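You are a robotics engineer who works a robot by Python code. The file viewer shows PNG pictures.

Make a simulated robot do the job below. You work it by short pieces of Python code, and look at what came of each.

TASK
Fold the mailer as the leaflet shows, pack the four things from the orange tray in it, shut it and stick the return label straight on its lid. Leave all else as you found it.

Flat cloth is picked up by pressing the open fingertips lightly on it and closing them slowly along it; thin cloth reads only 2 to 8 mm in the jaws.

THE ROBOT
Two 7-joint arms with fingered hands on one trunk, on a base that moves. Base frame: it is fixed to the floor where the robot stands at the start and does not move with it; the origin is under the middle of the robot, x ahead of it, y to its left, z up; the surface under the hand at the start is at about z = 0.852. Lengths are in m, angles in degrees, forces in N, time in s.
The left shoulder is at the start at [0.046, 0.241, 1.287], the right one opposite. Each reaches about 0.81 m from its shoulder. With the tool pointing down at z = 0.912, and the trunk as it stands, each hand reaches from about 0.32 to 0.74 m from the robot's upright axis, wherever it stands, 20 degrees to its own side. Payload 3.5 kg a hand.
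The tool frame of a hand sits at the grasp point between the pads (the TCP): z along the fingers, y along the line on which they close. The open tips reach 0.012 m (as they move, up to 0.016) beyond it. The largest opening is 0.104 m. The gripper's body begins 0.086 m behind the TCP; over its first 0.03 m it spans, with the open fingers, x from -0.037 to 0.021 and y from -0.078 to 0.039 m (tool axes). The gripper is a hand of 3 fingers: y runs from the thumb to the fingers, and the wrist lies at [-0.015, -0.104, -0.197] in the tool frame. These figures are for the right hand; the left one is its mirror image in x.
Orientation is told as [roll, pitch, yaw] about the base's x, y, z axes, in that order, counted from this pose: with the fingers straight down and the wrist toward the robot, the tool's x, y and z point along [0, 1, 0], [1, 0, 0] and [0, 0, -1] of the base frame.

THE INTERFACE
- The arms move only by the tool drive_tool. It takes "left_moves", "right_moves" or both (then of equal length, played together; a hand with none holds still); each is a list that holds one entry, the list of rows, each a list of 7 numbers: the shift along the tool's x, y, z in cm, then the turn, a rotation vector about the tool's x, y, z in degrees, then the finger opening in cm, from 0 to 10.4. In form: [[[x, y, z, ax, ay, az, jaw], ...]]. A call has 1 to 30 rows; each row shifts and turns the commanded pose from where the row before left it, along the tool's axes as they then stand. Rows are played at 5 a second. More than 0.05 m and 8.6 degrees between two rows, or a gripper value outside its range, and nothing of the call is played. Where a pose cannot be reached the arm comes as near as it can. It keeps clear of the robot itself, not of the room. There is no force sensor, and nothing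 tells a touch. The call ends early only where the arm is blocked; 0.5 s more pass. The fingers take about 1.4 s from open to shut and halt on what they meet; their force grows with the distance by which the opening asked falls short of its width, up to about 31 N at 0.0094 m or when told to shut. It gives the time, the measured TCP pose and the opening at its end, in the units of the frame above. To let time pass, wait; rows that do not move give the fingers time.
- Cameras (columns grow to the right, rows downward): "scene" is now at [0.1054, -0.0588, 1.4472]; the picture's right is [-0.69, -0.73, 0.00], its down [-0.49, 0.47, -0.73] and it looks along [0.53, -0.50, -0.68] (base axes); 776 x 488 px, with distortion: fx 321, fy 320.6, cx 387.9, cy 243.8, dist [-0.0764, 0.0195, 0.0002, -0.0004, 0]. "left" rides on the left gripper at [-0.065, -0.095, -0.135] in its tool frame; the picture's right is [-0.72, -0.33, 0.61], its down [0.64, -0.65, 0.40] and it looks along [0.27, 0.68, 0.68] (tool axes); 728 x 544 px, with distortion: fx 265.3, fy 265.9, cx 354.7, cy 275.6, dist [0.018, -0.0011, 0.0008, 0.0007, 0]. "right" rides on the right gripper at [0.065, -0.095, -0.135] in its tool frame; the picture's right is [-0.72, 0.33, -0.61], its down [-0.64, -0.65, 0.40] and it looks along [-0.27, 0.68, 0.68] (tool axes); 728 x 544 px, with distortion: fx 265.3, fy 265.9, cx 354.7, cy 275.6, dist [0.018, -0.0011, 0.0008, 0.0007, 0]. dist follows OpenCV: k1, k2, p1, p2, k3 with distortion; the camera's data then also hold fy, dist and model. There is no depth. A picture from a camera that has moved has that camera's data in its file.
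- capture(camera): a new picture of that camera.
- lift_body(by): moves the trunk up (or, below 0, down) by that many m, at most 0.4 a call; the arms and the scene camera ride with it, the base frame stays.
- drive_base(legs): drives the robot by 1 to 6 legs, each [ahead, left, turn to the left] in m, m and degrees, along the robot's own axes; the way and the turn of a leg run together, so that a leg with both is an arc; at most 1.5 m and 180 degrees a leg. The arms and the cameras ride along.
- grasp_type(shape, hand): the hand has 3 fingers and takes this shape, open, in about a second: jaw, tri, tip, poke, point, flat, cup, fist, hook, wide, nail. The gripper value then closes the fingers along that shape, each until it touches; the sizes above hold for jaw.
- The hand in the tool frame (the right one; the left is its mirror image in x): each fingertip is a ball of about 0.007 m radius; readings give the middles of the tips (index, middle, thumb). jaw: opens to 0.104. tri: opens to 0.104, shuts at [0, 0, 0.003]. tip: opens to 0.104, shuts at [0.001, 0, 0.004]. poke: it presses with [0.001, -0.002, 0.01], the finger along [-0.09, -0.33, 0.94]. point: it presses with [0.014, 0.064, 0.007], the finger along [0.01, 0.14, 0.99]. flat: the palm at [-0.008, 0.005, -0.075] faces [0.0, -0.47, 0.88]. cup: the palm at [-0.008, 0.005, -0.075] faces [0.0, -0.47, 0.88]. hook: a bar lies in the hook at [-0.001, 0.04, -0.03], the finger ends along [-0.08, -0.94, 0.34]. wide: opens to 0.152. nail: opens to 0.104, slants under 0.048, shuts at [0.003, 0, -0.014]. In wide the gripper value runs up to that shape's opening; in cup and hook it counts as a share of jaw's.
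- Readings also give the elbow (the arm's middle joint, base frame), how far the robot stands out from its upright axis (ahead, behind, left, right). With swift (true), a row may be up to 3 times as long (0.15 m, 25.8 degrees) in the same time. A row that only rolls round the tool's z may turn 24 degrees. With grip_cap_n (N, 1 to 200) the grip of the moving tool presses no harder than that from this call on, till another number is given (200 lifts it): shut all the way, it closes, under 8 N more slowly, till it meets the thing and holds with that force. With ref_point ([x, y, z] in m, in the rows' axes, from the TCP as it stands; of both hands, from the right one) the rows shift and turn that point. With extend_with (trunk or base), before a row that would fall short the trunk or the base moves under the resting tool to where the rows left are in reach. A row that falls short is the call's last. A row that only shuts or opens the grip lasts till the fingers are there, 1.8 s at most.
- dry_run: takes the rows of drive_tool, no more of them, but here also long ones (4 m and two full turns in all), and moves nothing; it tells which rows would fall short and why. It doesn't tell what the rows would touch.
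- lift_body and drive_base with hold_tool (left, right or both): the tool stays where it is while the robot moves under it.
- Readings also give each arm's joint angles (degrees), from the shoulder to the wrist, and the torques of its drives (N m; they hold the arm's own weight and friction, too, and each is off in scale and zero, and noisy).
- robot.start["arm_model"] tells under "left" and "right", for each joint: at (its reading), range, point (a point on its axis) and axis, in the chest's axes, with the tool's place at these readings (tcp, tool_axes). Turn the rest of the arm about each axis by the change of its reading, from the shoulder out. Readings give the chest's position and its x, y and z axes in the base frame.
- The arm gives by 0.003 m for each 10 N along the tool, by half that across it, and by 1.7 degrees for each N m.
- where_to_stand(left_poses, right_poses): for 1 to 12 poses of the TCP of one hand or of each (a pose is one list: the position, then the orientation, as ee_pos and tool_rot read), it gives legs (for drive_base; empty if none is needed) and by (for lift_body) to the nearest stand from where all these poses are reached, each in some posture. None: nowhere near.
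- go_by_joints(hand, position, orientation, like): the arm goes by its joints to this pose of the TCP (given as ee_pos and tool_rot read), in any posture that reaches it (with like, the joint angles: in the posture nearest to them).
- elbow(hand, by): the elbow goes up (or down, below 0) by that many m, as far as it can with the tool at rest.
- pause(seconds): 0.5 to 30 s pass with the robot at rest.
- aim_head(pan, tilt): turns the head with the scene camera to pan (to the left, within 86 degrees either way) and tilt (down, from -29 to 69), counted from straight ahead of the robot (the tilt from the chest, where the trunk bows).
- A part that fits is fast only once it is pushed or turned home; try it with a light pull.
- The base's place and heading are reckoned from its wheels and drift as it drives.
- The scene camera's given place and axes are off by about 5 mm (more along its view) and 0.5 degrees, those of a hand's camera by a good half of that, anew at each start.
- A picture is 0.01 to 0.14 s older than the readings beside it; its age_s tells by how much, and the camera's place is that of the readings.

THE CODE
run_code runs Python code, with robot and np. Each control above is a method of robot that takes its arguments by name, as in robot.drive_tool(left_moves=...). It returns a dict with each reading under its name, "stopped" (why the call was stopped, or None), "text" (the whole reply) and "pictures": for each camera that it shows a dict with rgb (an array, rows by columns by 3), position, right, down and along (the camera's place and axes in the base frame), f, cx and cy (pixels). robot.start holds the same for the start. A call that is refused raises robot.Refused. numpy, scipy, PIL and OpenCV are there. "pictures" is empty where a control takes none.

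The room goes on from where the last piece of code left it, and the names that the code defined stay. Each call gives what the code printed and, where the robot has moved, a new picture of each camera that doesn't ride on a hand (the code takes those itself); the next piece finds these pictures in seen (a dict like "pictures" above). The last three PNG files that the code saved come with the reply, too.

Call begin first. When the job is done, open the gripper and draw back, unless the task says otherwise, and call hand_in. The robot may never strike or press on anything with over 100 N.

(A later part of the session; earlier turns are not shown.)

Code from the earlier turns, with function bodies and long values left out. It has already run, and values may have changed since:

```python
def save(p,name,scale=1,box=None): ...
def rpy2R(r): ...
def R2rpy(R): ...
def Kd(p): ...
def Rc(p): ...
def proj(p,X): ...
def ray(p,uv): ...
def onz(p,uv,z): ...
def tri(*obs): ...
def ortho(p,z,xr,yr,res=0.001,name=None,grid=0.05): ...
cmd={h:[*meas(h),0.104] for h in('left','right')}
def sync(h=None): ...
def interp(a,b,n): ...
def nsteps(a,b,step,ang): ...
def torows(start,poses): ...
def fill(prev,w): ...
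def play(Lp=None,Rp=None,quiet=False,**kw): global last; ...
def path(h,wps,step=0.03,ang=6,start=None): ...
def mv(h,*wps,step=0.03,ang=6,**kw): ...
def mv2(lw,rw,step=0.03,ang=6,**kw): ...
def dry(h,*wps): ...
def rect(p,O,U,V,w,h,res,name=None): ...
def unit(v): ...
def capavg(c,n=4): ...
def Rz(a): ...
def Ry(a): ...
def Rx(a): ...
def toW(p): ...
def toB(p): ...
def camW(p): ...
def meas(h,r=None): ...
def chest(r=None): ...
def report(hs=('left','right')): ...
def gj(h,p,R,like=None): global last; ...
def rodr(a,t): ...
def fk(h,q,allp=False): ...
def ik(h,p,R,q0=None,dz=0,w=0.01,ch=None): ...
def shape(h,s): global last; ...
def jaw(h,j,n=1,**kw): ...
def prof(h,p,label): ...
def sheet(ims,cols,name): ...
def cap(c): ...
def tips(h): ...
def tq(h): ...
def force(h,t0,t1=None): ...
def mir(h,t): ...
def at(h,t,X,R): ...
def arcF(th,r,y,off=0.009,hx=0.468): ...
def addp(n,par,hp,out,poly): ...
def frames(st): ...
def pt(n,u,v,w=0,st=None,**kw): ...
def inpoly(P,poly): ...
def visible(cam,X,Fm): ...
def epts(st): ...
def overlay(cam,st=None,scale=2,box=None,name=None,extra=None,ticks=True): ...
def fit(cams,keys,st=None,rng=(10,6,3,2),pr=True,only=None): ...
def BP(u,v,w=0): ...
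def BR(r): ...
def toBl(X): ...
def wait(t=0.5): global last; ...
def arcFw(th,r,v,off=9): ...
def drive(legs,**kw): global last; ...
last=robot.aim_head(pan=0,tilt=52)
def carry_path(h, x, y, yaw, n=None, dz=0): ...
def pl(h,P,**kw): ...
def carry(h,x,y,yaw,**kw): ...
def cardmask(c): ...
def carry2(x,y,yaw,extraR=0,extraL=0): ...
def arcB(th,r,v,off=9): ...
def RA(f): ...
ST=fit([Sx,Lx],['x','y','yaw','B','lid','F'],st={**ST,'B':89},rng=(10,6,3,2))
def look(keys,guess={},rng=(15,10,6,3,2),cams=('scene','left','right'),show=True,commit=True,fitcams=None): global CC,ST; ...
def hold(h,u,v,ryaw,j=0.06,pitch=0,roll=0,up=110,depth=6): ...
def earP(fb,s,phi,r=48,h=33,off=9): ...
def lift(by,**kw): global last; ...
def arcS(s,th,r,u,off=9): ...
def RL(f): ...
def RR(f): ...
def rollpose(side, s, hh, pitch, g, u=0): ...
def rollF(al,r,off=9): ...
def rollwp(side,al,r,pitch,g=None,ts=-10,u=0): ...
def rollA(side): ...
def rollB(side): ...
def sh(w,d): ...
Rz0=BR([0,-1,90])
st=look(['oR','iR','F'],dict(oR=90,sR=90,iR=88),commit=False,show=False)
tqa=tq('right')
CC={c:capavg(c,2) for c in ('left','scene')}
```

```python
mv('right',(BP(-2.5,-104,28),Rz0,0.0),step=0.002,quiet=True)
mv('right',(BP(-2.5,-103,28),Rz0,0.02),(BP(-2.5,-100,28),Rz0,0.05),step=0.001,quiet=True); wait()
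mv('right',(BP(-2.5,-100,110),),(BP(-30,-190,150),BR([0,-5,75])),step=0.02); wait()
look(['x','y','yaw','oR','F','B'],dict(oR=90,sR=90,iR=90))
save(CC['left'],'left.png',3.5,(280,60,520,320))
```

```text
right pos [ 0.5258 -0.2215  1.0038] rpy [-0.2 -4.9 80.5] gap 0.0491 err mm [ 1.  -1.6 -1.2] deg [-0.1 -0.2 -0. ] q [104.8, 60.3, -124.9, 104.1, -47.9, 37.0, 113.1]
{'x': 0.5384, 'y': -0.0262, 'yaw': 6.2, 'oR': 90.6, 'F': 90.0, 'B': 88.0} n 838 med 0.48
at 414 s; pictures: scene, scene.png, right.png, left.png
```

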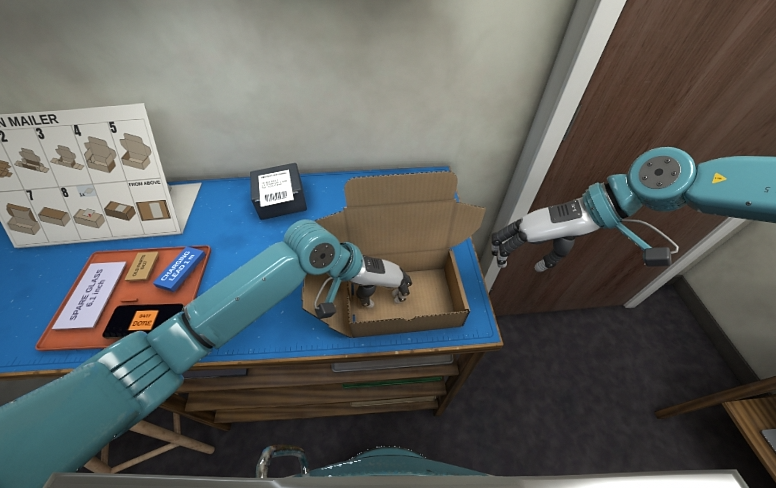

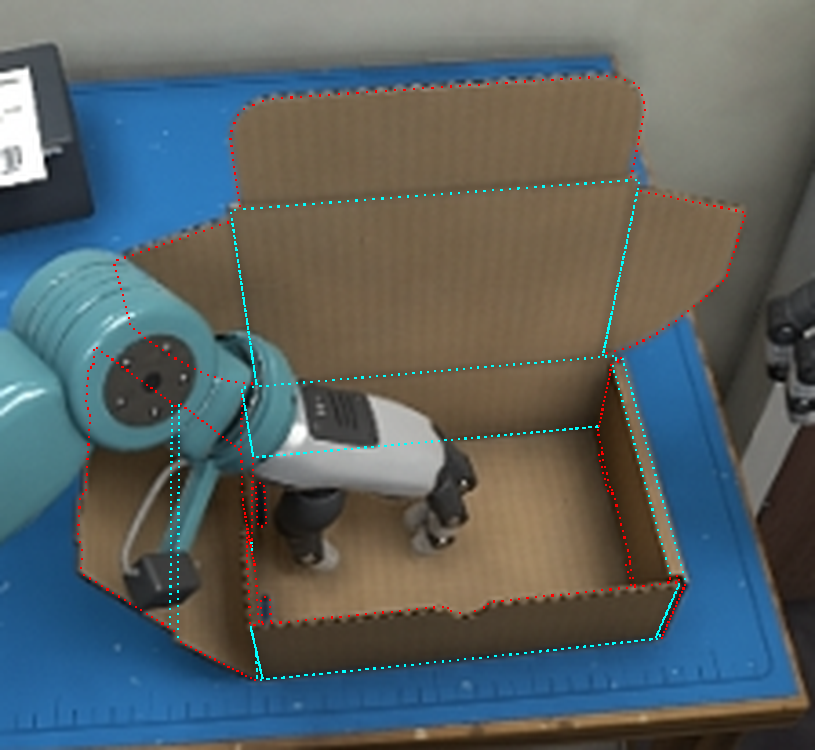

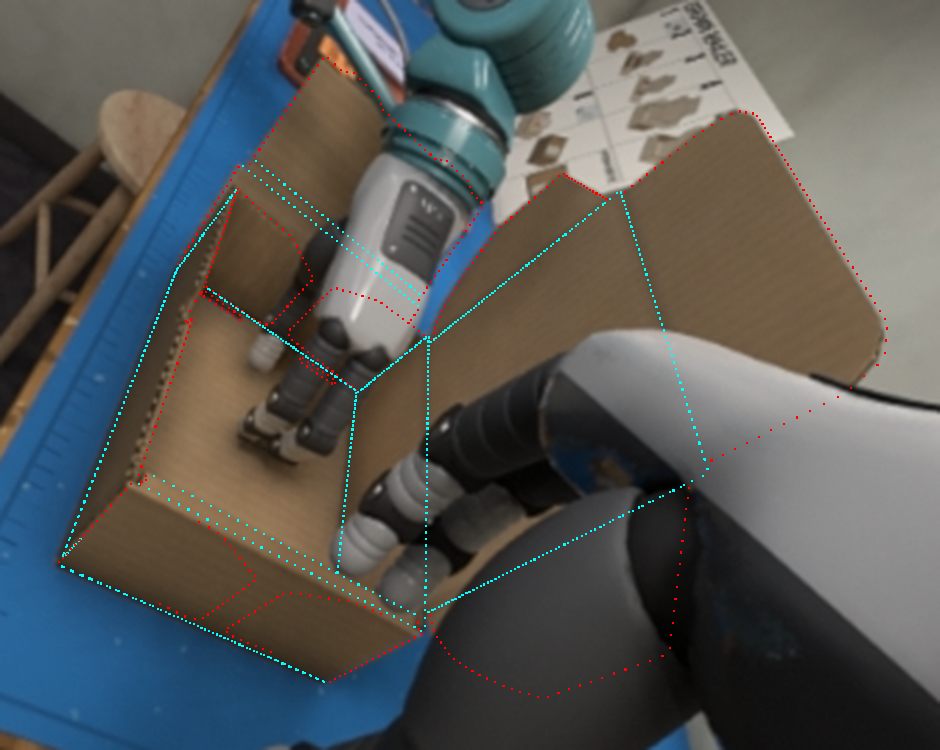

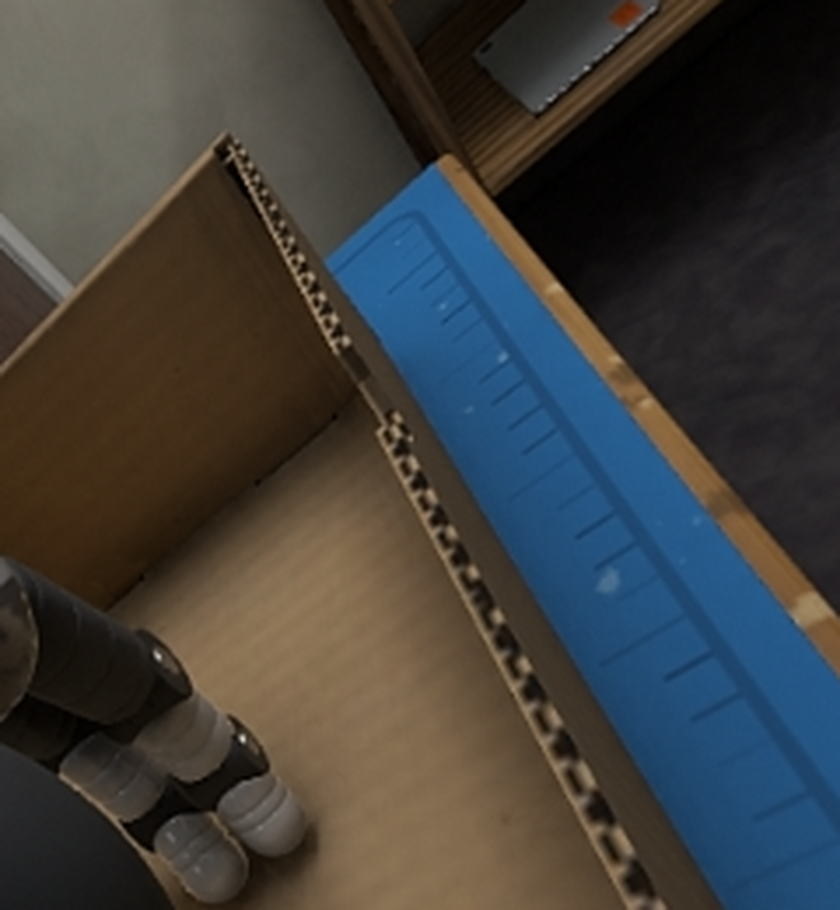

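```python
mv('left',(BP(-5,42,150),),(BP(-20,200,170),BR([0,-15,-85]),0.06),step=0.025,quiet=True)
mv('right',(BP(-5,-42,130),BR([0,0,80]),0.045),quiet=True)
hold('right',-5,-42,80,j=0.045,up=110)
W=rollA(1); pre=rollpose(1,-125,160,-35,0.06)
r=dry('left',pre,*W,*rollB(1)); assert 'every row' in r['text']
mv('left',pre,W[0]); wait()
look(['x','y','yaw','oL','F','B'],show=False); W=rollA(1)
mv('left',*W[1:7],step=0.007); wait(); print(toBl(tips('left')))
st=look(['oL','iL'],dict(oL=90,sL=32,iL=22),commit=False)
```

```text
hold [-2.6 -4.1 21.8] [[-6.0, -13.0, 9.0], [11.0, -16.0, 9.0], [-10.0, -74.0, 9.0]]
every row is in reach
left fingertips at the last pose, as now bent (base frame): [[0.223, -0.565, 0.887], [0.238, -0.572, 0.887], [0.257, -0.499, 0.883]]
left pos [0.5101 0.2115 0.939 ] rpy [  0.4 -41.8 -84.1] gap 0.0584 err mm [0.  0.5 1.1] deg [ 0.2 -0.3 -0. ] q [16.8, 36.1, -12.5, 76.9, 117.1, -80.9, -93.6]
{'x': 0.5379, 'y': -0.0276, 'yaw': 6.2, 'oL': 60.3, 'F': 90.0, 'B': 87.7} n 833 med 0.47
left pos [0.5258 0.0715 0.9467] rpy [  0.3 -31.8 -83.8] gap 0.0641 err mm [ 1.1 -0.1  1.1] deg [ 0.2 -0.2  0.2] q [23.4, 28.1, -27.9, 92.2, 95.6, -63.5, -70.3]
[[ -7.966   63.4056 109.4558]
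 [  9.9378  64.8154 108.3585]
 [ -0.569  133.1905  68.1228]]
{'oL': 89.1, 'iL': 29.6} n 651 med 0.5
at 432 s; pictures: scene, scene.png, left.png, right.png
```

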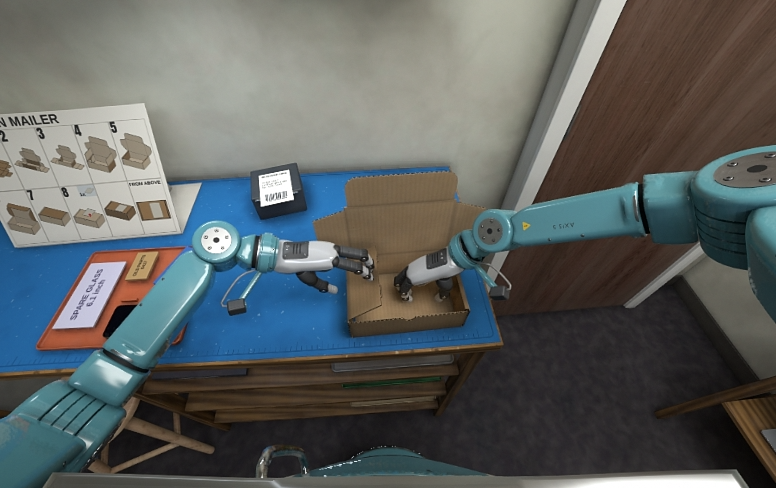

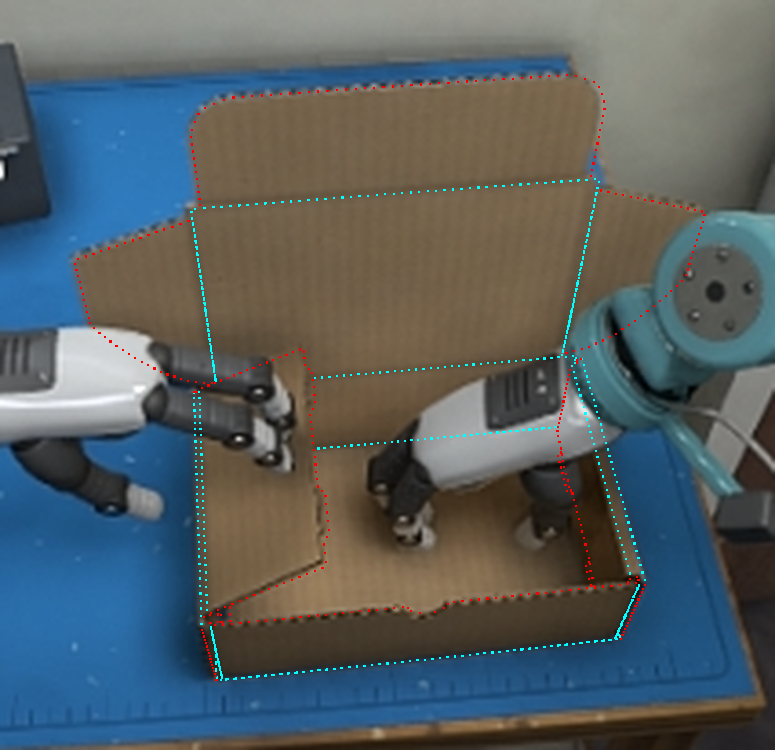

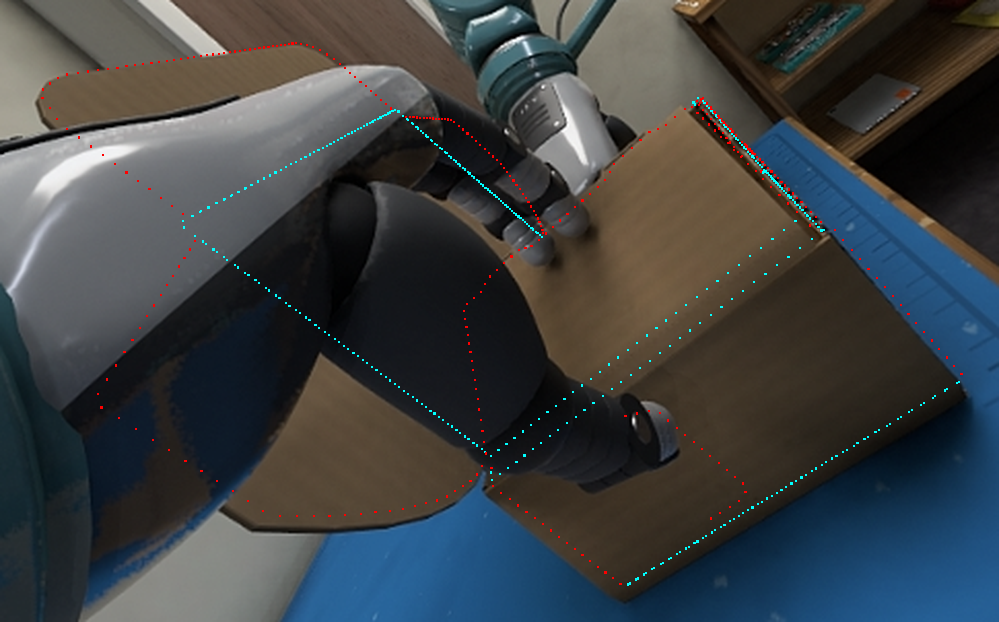

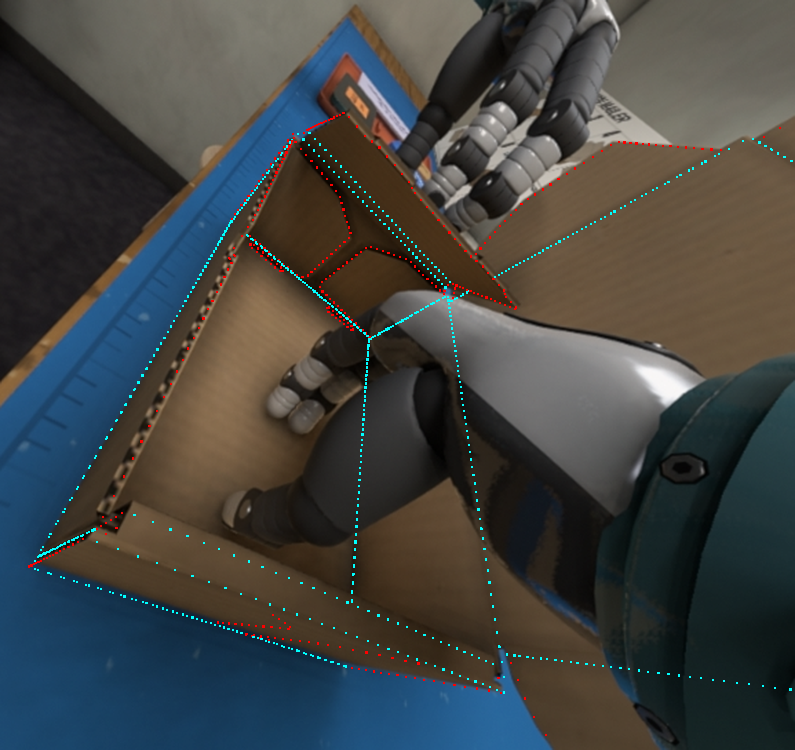

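```python
mv('left',*[sh(w,[0,1,0]) for w in W[7:]],step=0.005); wait(); print(toBl(tips('left')))
mv('left',*[sh(w,[0,1,0]) for w in rollB(1)],step=0.004); wait(); print(toBl(tips('left')),last['left_finger_gap'])
st=look(['oL','iL'],dict(oL=90,sL=85,iL=72),commit=False)
```

```text
left pos [0.5279 0.0618 0.9063] rpy [  0.5 -17.1 -83.8] gap 0.0437 err mm [2.1 0.4 0.5] deg [-0.  -0.5  0.2] q [28.6, 26.7, -37.1, 91.8, 79.4, -63.1, -58.6]
[[ -6.1303  60.1953  56.149 ]
 [ 10.6664  60.4254  56.5464]
 [ -0.2607 117.3458  40.9231]]
left pos [0.527  0.0728 0.8882] rpy [  0.4  -4.  -83.7] gap 0.0291 err mm [ 2.4  1.2 -0.1] deg [ 0.  -0.4  0.1] q [33.5, 25.9, -43.4, 92.0, 67.7, -68.0, -48.2]
[[ -7.1104  82.59    30.1139]
 [ 10.5897  81.4189  31.093 ]
 [ -1.444  116.1648  29.7613]] 0.0237
{'oL': 90.3, 'iL': 52.7} n 569 med 0.5
at 438 s; pictures: scene, scene.png, left.png, right.png
```

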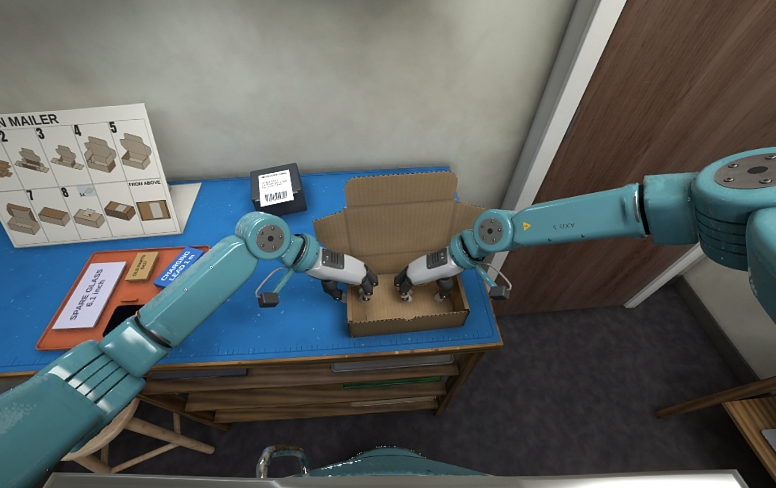

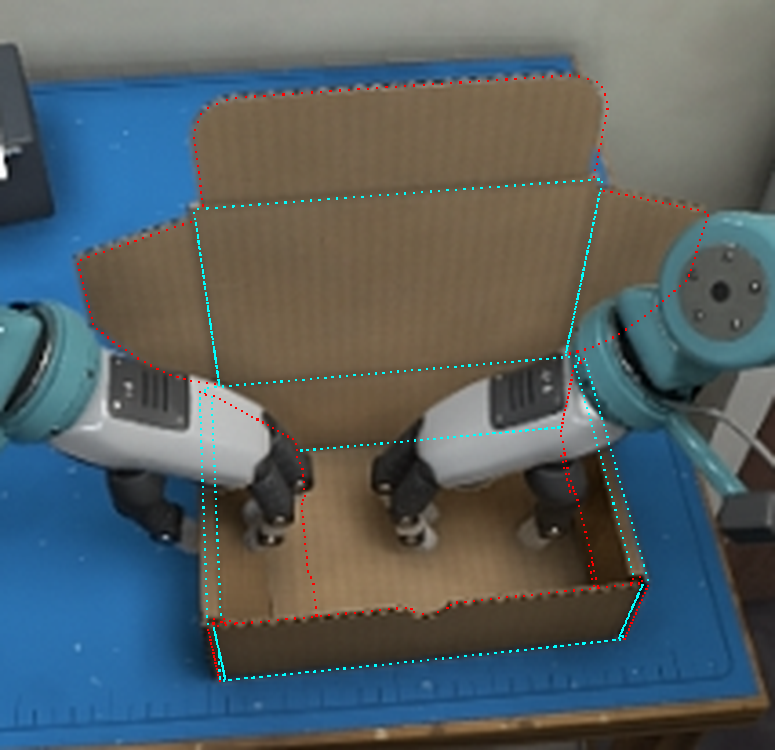

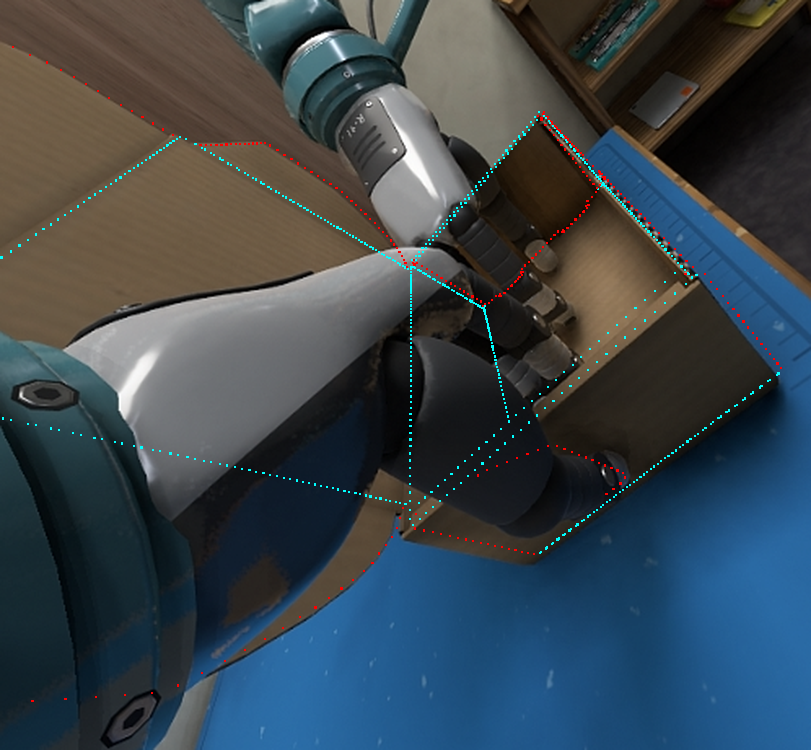

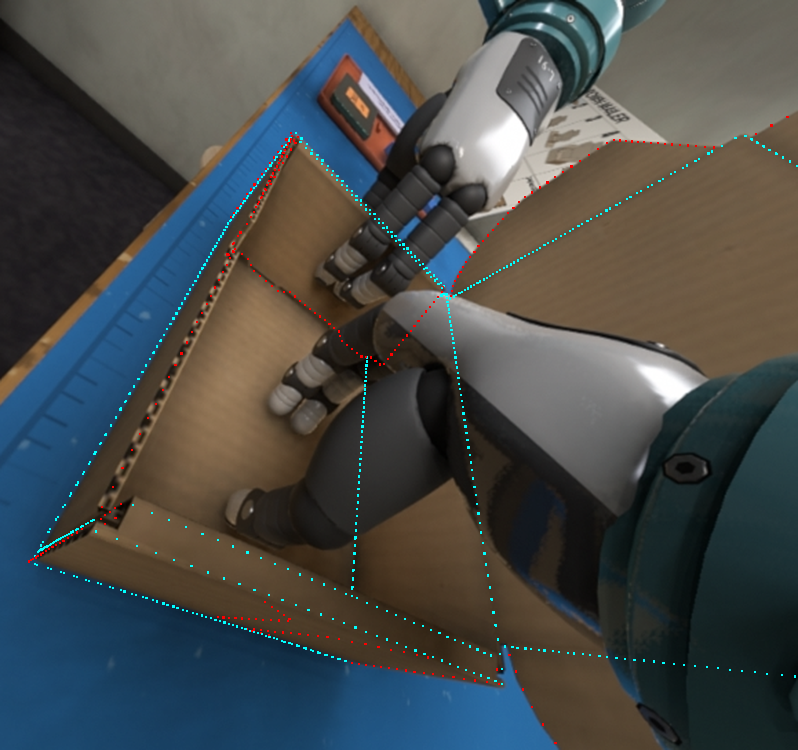

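```python
Rz0=BR([0,-1,-90]); tqa=tq('left')
mv('left',(BP(-3,101,32),Rz0,0.016),(BP(-3,103,32),Rz0,0.008),step=0.002); wait(); print(toBl(tips('left')).round(1).tolist(),last['left_finger_gap'])
for hh in (33,34):
    mv('left',(BP(-3,104,hh),Rz0,0.0),step=0.002,quiet=True); wait(); print(hh,toBl(meas('left')[0]).round(1),toBl(tips('left')).round(1).tolist(),last['left_finger_gap'],force('left',tqa).round(1))
CC={c:capavg(c,2) for c in ('right','scene')}
save(CC['right'],'r.png',3.5,(220,60,480,320)); overlay(CC['scene'],{**ST,'oL':90,'sL':90,'iL':90},scale=5,box=(320,240,480,350),name='s.png')
```

```text
left pos [0.5257 0.0737 0.8882] rpy [  0.4  -1.  -83.8] gap 0.0208 err mm [ 1.9 -0.8  1.2] deg [ 0.  -0.4  0. ] q [34.8, 25.5, -44.8, 92.4, 65.2, -69.8, -45.6]
[[-6.4, 86.0, 29.5], [10.5, 84.2, 30.6], [-0.3, 115.2, 30.8]] 0.0201
33 [ -0.6 102.9  33.3] [[-5.6, 86.9, 29.6], [10.1, 85.6, 30.7], [-0.7, 115.0, 30.5]] 0.0178 [ 1.8 -3.1 -0. ]
34 [ -2.2 106.   32.8] [[-4.9, 95.9, 31.3], [9.2, 95.3, 30.4], [-2.2, 114.4, 30.9]] 0.012 [-1.5  3.6 -1.6]
at 442 s; pictures: scene, r.png, s.png
```

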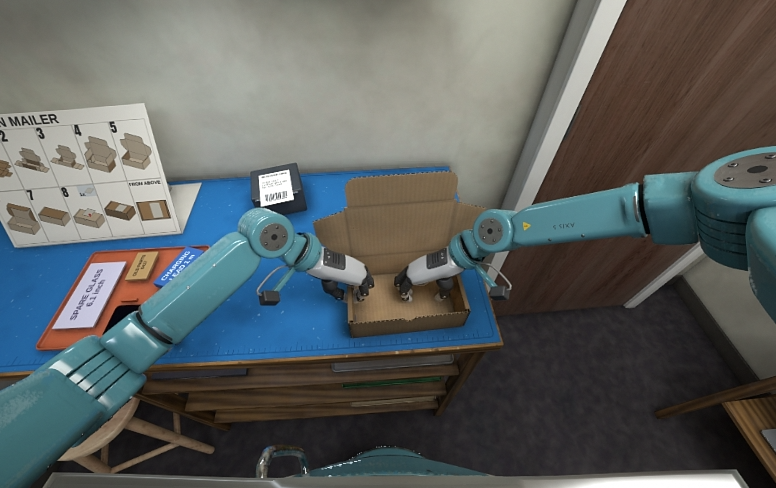

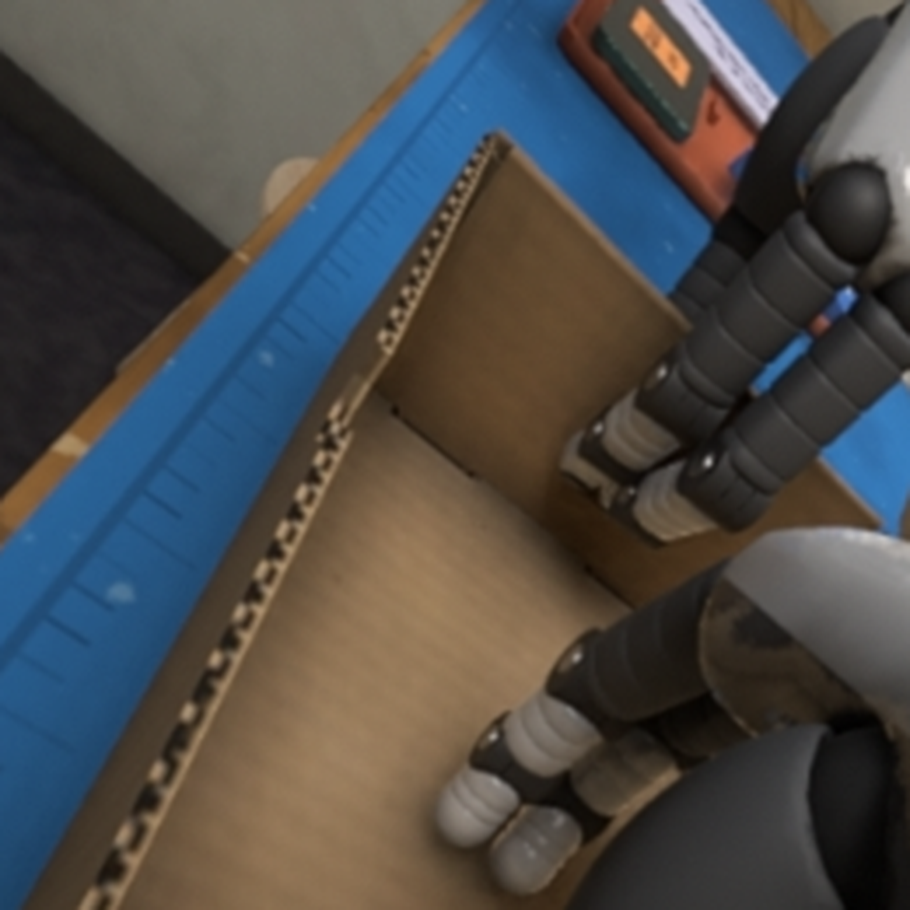

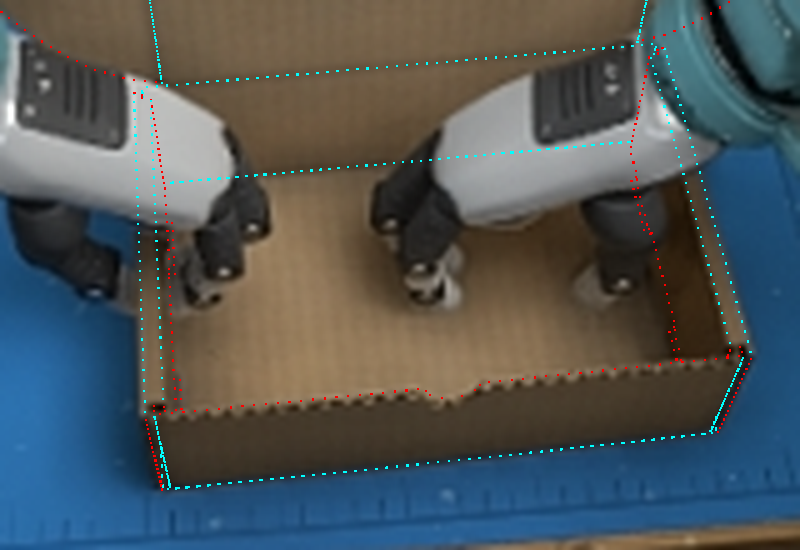

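```python
ST.update(oL=90,sL=90,iL=90,oR=90,sR=90,iR=90,eFL=90,eFR=90,eBL=90,eBR=90)
mv('right',(BP(-5,-42,130),),(BP(-60,-180,170),BR([0,0,60])),step=0.025,quiet=True)
mv('left',(BP(-3,105,32),),quiet=True)
carry('left',ST['x']-0.005,ST['y']+0.125,5.0)
mv('left',(None,None,0.05),quiet=True); mv('left',(cmd['left'][0]+[0,0,0.09],),([0.50,0.36,1.03],[0,0,-50]),step=0.025); wait()
look(['x','y','yaw','F','B','lid'])
```

```text
left pos [0.5217 0.2014 0.8867] rpy [  0.3  -1.1 -85. ] gap 0.0117 err mm [ 0.9 -0.4 -0.3] deg [-0.1 -0.3  0. ] q [29.8, 40.4, -36.5, 91.8, 79.6, -71.3, -61.8]
left pos [0.5004 0.36   1.0296] rpy [  0.3  -0.2 -49.7] gap 0.0498 err mm [ 0.4 -0.  -0.4] deg [ 0.  -0.4  0.3] q [5.8, 75.7, -5.9, 112.4, 93.5, -59.2, -31.4]
{'x': 0.5357, 'y': 0.0955, 'yaw': 5.1, 'F': 87.9, 'B': 88.8, 'lid': -1.6} n 924 med 0.49
at 454 s; pictures: scene, scene.png, left.png, right.png
```

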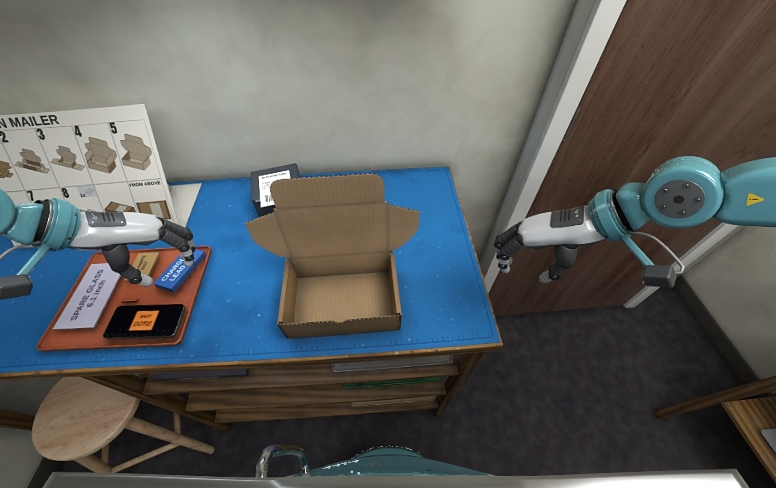

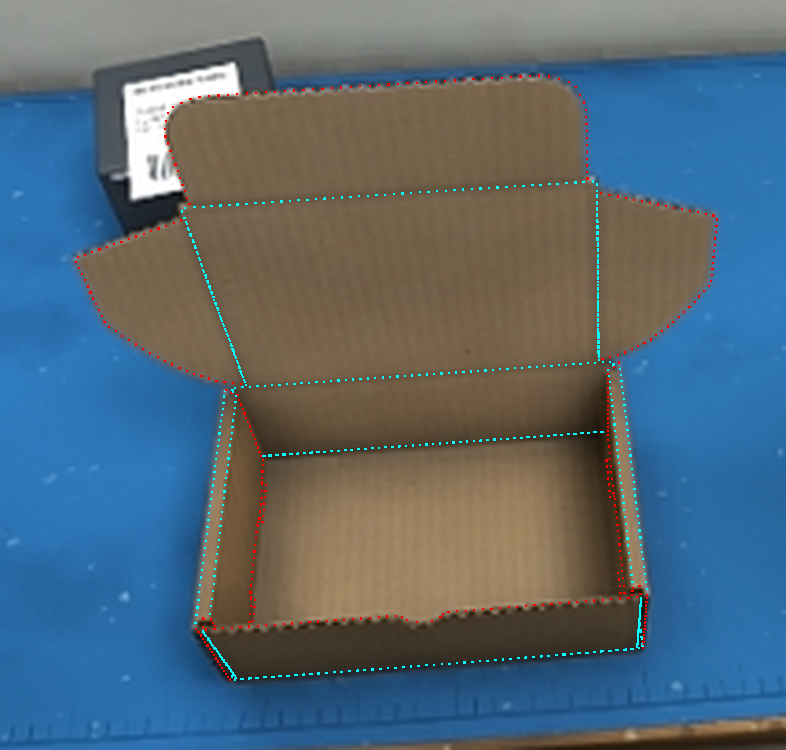

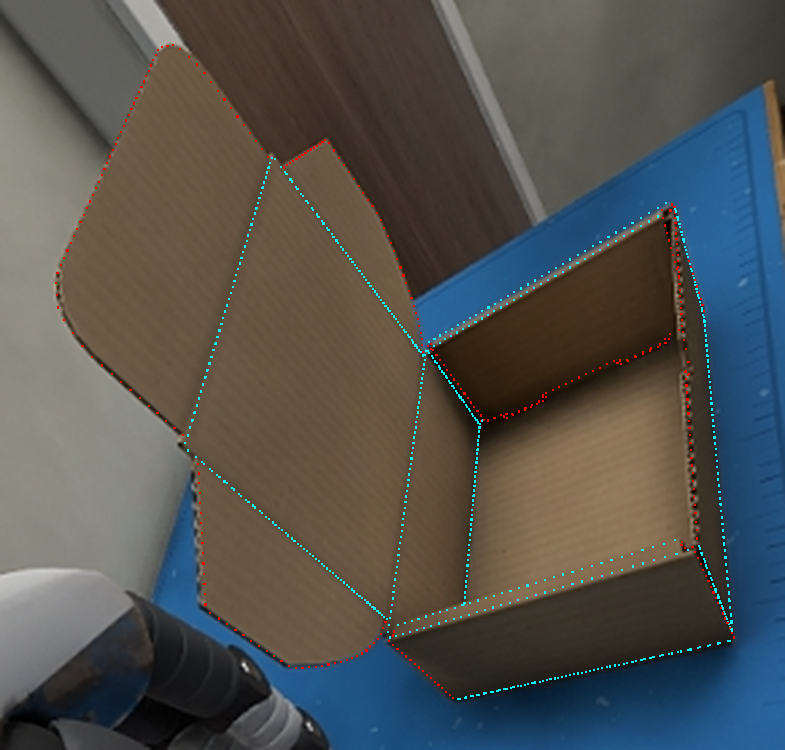

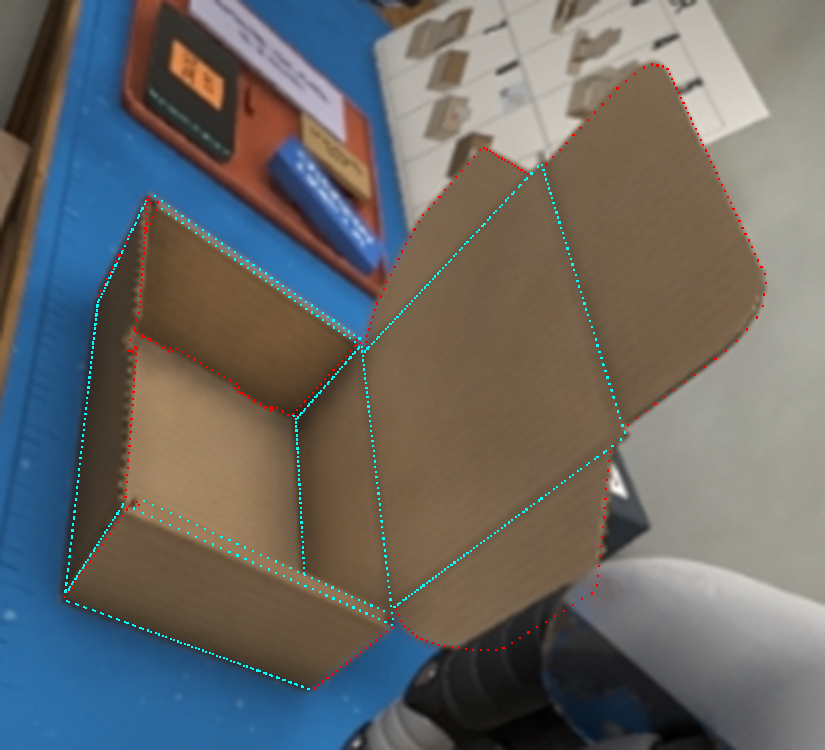

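```python
Sx=CC['scene']; save(Sx,'s.png',3,(0,330,330,488))
print([onz(Sx,q,0).round(3) for q in [(212,452),(130,488),(388,480)]],[onz(Sx,(86,417),z).round(3) for z in (0.45,0.6)])
mv('left',([0.55,0.60,1.03],[0,0,0],0.05)); wait(); La=capavg('left',3); save(La,'l.png',1.5)
mv('left',([0.54,0.66,0.97],[0,0,-20],0.05)); wait(); Lb=capavg('left',3); save(Lb,'l2.png',1.5)
```

```text
[array([0.318, 0.692, 0.   ]), array([0.192, 0.968, 0.   ]), array([0.24 , 0.003, 0.   ])] [array([0.362, 0.881, 0.45 ]), array([0.341, 0.749, 0.6  ])]
left pos [0.5481 0.5992 1.031 ] rpy [ 0.1 -0.2  0.2] gap 0.0498 err mm [-1.9 -0.8  1. ] deg [ 0.1 -0.2  0.2] q [4.7, 79.7, -1.6, 79.6, 87.5, -50.9, -12.6]
left pos [0.5379 0.6596 0.9725] rpy [  0.4   0.1 -19.9] gap 0.0498 err mm [-2.1 -0.4  2.5] deg [ 0.4 -0.   0.1] q [40.4, 62.5, -12.5, 35.5, 89.6, -70.6, -68.6]
at 458 s; pictures: scene, s.png, l.png, l2.png
```

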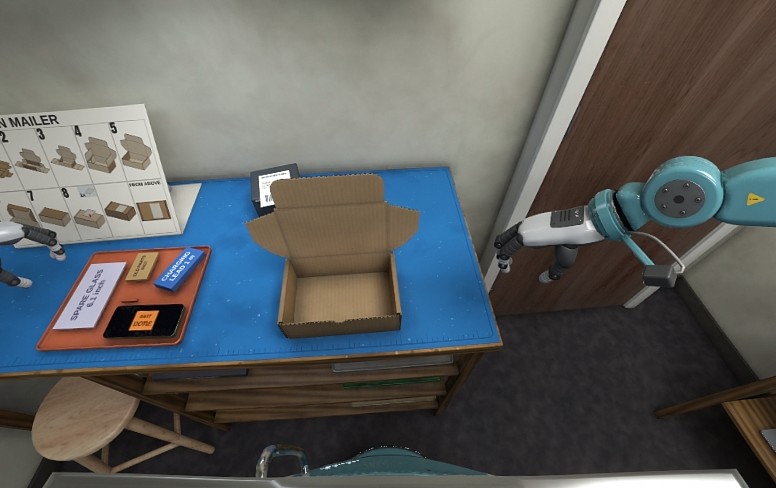

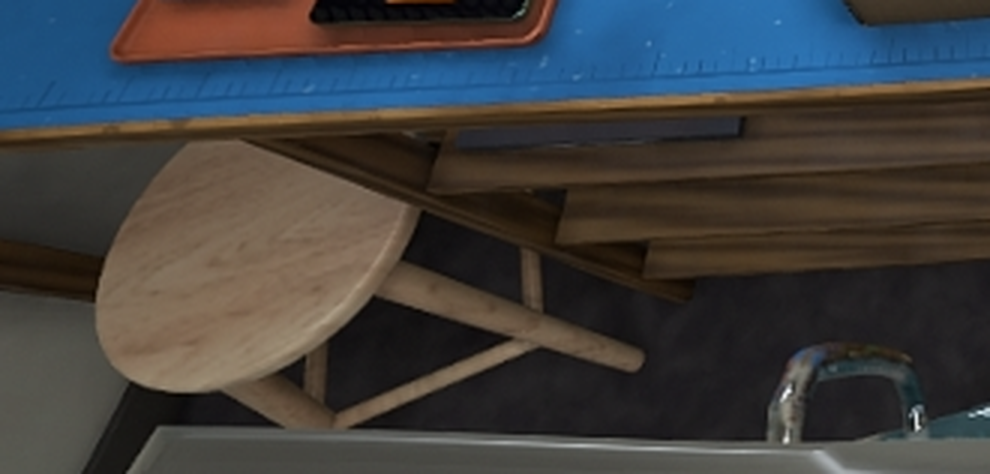

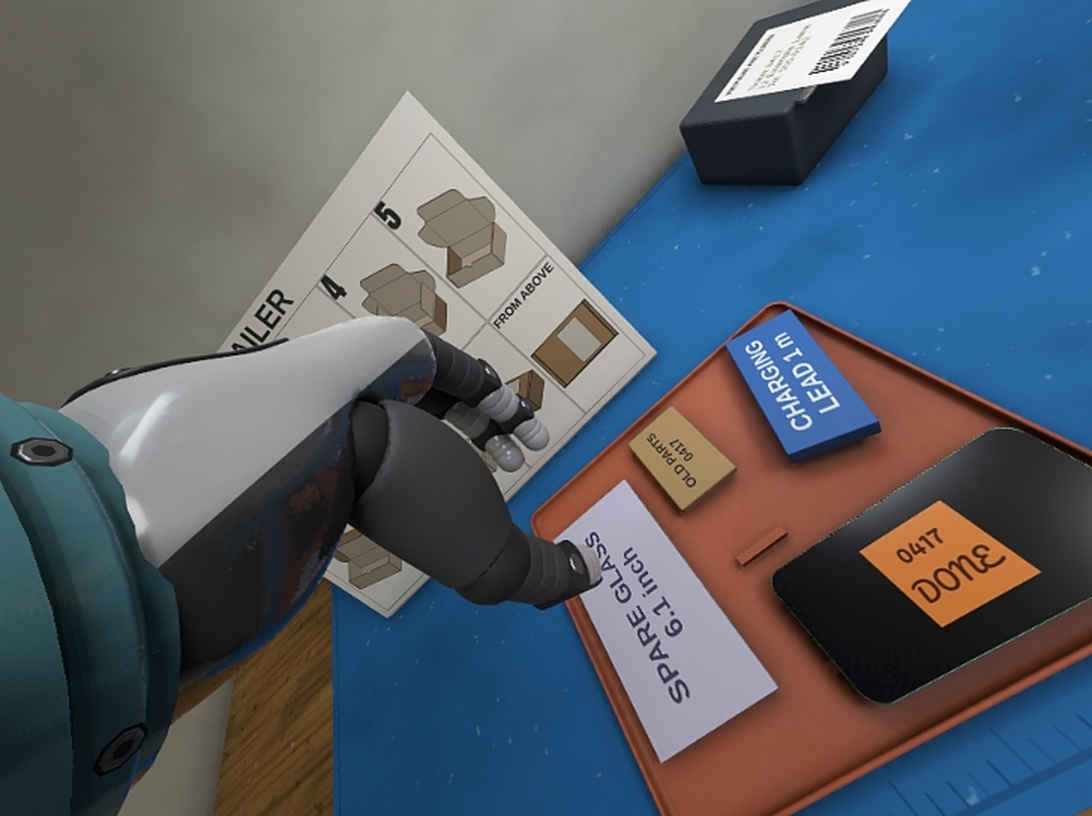

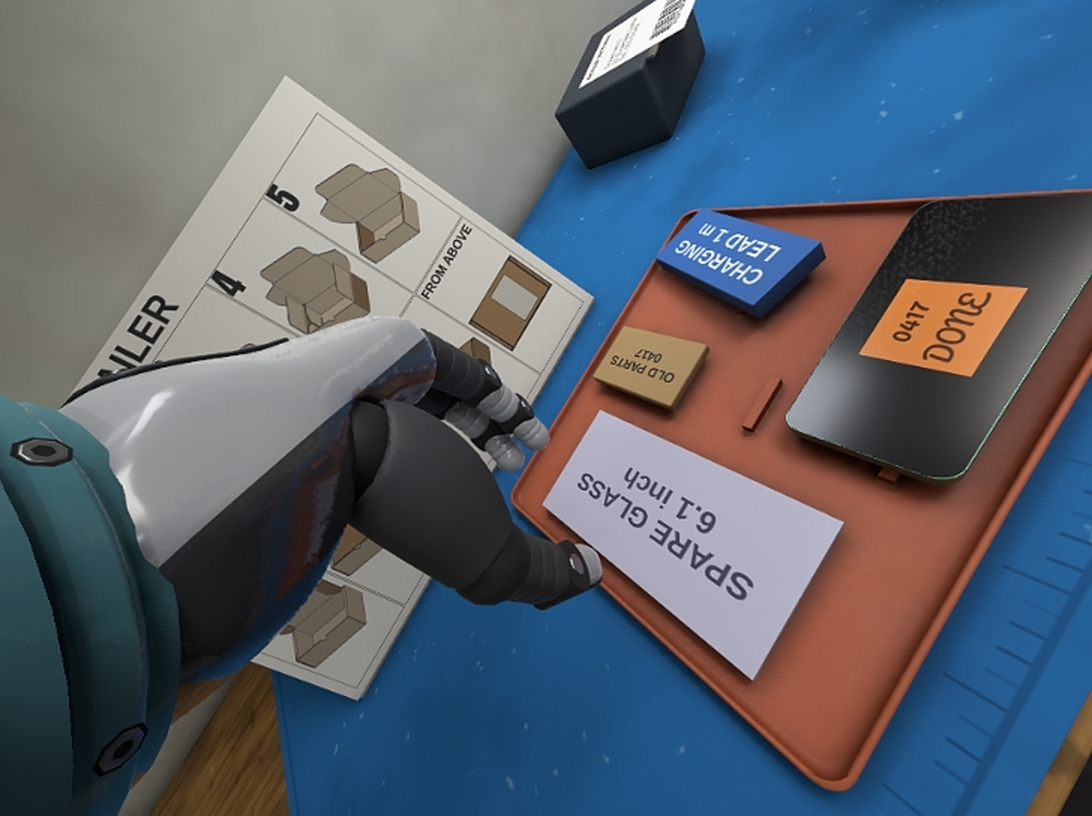

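```python
def px(q,s=1.5): return (np.array(q,float)+0.5)/s-0.5
IT={}
for n,A,B in [('glass',[(624,480),(777,688),(662,762)],[(601,410),(843,521),(753,679)]),('old',[(670,407),(735,466),(682,509),(628,444)],[(626,326),(707,341),(671,406),(594,373)]),('lead',[(790,310),(879,420),(789,455),(726,343)],[(698,208),(822,241),(752,305),(656,258)]),('sticker',[(941,500),(1041,571),(943,627),(859,551)],[(906,279),(1028,288),(971,376),(859,352)]),('rib',[(780,523),(737,558)],[(773,378),(742,428)]),('leadbot',[(879,432),(795,463)],[(826,256),(758,318)])]:
    P=[tri((La,px(a)),(Lb,px(b))) for a,b in zip(A,B)]; IT[n]=np.array([p[0] for p in P]); print(n,IT[n].round(4).tolist(),[np.abs(p[1]).max() for p in P], np.linalg.norm(np.diff(IT[n],axis=0),axis=1))
sheet([ortho(c,0.868,(0.40,0.70),(0.38,0.74),0.0005,grid=0.02) for c in (La,Lb)],2,'o.png')
```

```text
glass [[0.6231, 0.6072, 0.8704], [0.4657, 0.5958, 0.8719], [0.4597, 0.6792, 0.8703]] [np.float64(0.5), np.float64(0.0), np.float64(0.2)] [0.1578 0.0836]
old [[0.6484, 0.5399, 0.8741], [0.5769, 0.5334, 0.8764], [0.5755, 0.5814, 0.8704], [0.6428, 0.5857, 0.879]] [np.float64(1.0), np.float64(0.3), np.float64(0.7), np.float64(0.5)] [0.0718 0.0485 0.068 ]
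lead [[0.6527, 0.4294, 0.8748], [0.5493, 0.4562, 0.8803], [0.5617, 0.5045, 0.8807], [0.6686, 0.4734, 0.8682]] [np.float64(1.4), np.float64(0.6), np.float64(0.4), np.float64(0.2)] [0.107  0.0499 0.112 ]
sticker [[0.5032, 0.4679, 0.8707], [0.4619, 0.4658, 0.8707], [0.4592, 0.5124, 0.8718], [0.5004, 0.515, 0.8743]] [np.float64(0.4), np.float64(0.3), np.float64(0.3), np.float64(0.3)] [0.0414 0.0467 0.0413]
rib [[0.5365, 0.5361, 0.8575], [0.5328, 0.5724, 0.8592]] [np.float64(1.0), np.float64(0.1)] [0.0365]
leadbot [[0.5467, 0.459, 0.8709], [0.5612, 0.5042, 0.866]] [np.float64(0.7), np.float64(0.9)] [0.0477]
at 458 s; pictures: o.png
```

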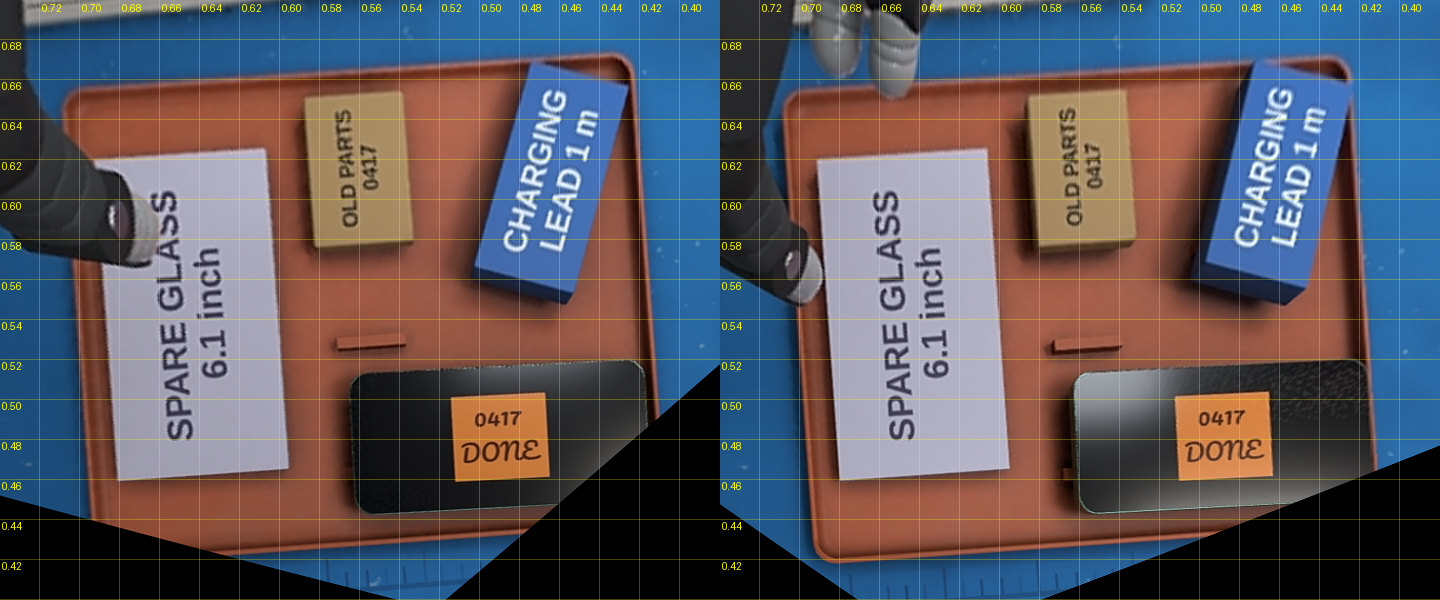

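```python
mv2([([0.48,0.50,1.05],[0,0,-20],0.003)],[([0.42,-0.28,1.08],[0,0,40])],quiet=True)
drive([[-0.02,0.2,4]])
last=robot.aim_head(pan=10,tilt=52)
look(['x','y','yaw'],show=False,cams=('scene',))
W=[([0.36,0.64,1.0],[0,-25,-5]),([0.345,0.64,0.84],[0,-32,-5])]
r=dry('left',*W); assert 'every row' in r['text']
mv('left',*W); wait(); Lc=capavg('left',4); print(Lc['position'])
save(Lc,'l.png',1.5)
im=rect(Lc,[0.46,0.74,0.83],[0,-1,0],[0,0,1],0.36,0.09,0.00025,'l2.png')
Sd=capavg('scene',4)
```

```text
None [0.0748 0.1998 0.    ] 4.200000000000003 [0.429, 0.24, 0.609, 0.481]
{'x': 0.5376, 'y': 0.0949, 'yaw': 5.5} n 277 med 0.48
every row is in reach
left fingertips at the last pose, as now bent (base frame): [[0.364, 0.041, 0.84], [0.374, 0.054, 0.841], [0.355, 0.054, 0.832]]
left pos [0.3445 0.6403 0.8396] rpy [  0.2 -32.3  -5. ] gap 0.0038 err mm [-0.5  0.3 -0.4] deg [ 0.1 -0.3  0.1] q [-32.4, 11.9, 32.5, 100.0, 104.1, -37.3, -88.5]
[0.1884 0.5889 0.9036]
at 469 s; pictures: scene, l.png, l2.png
```

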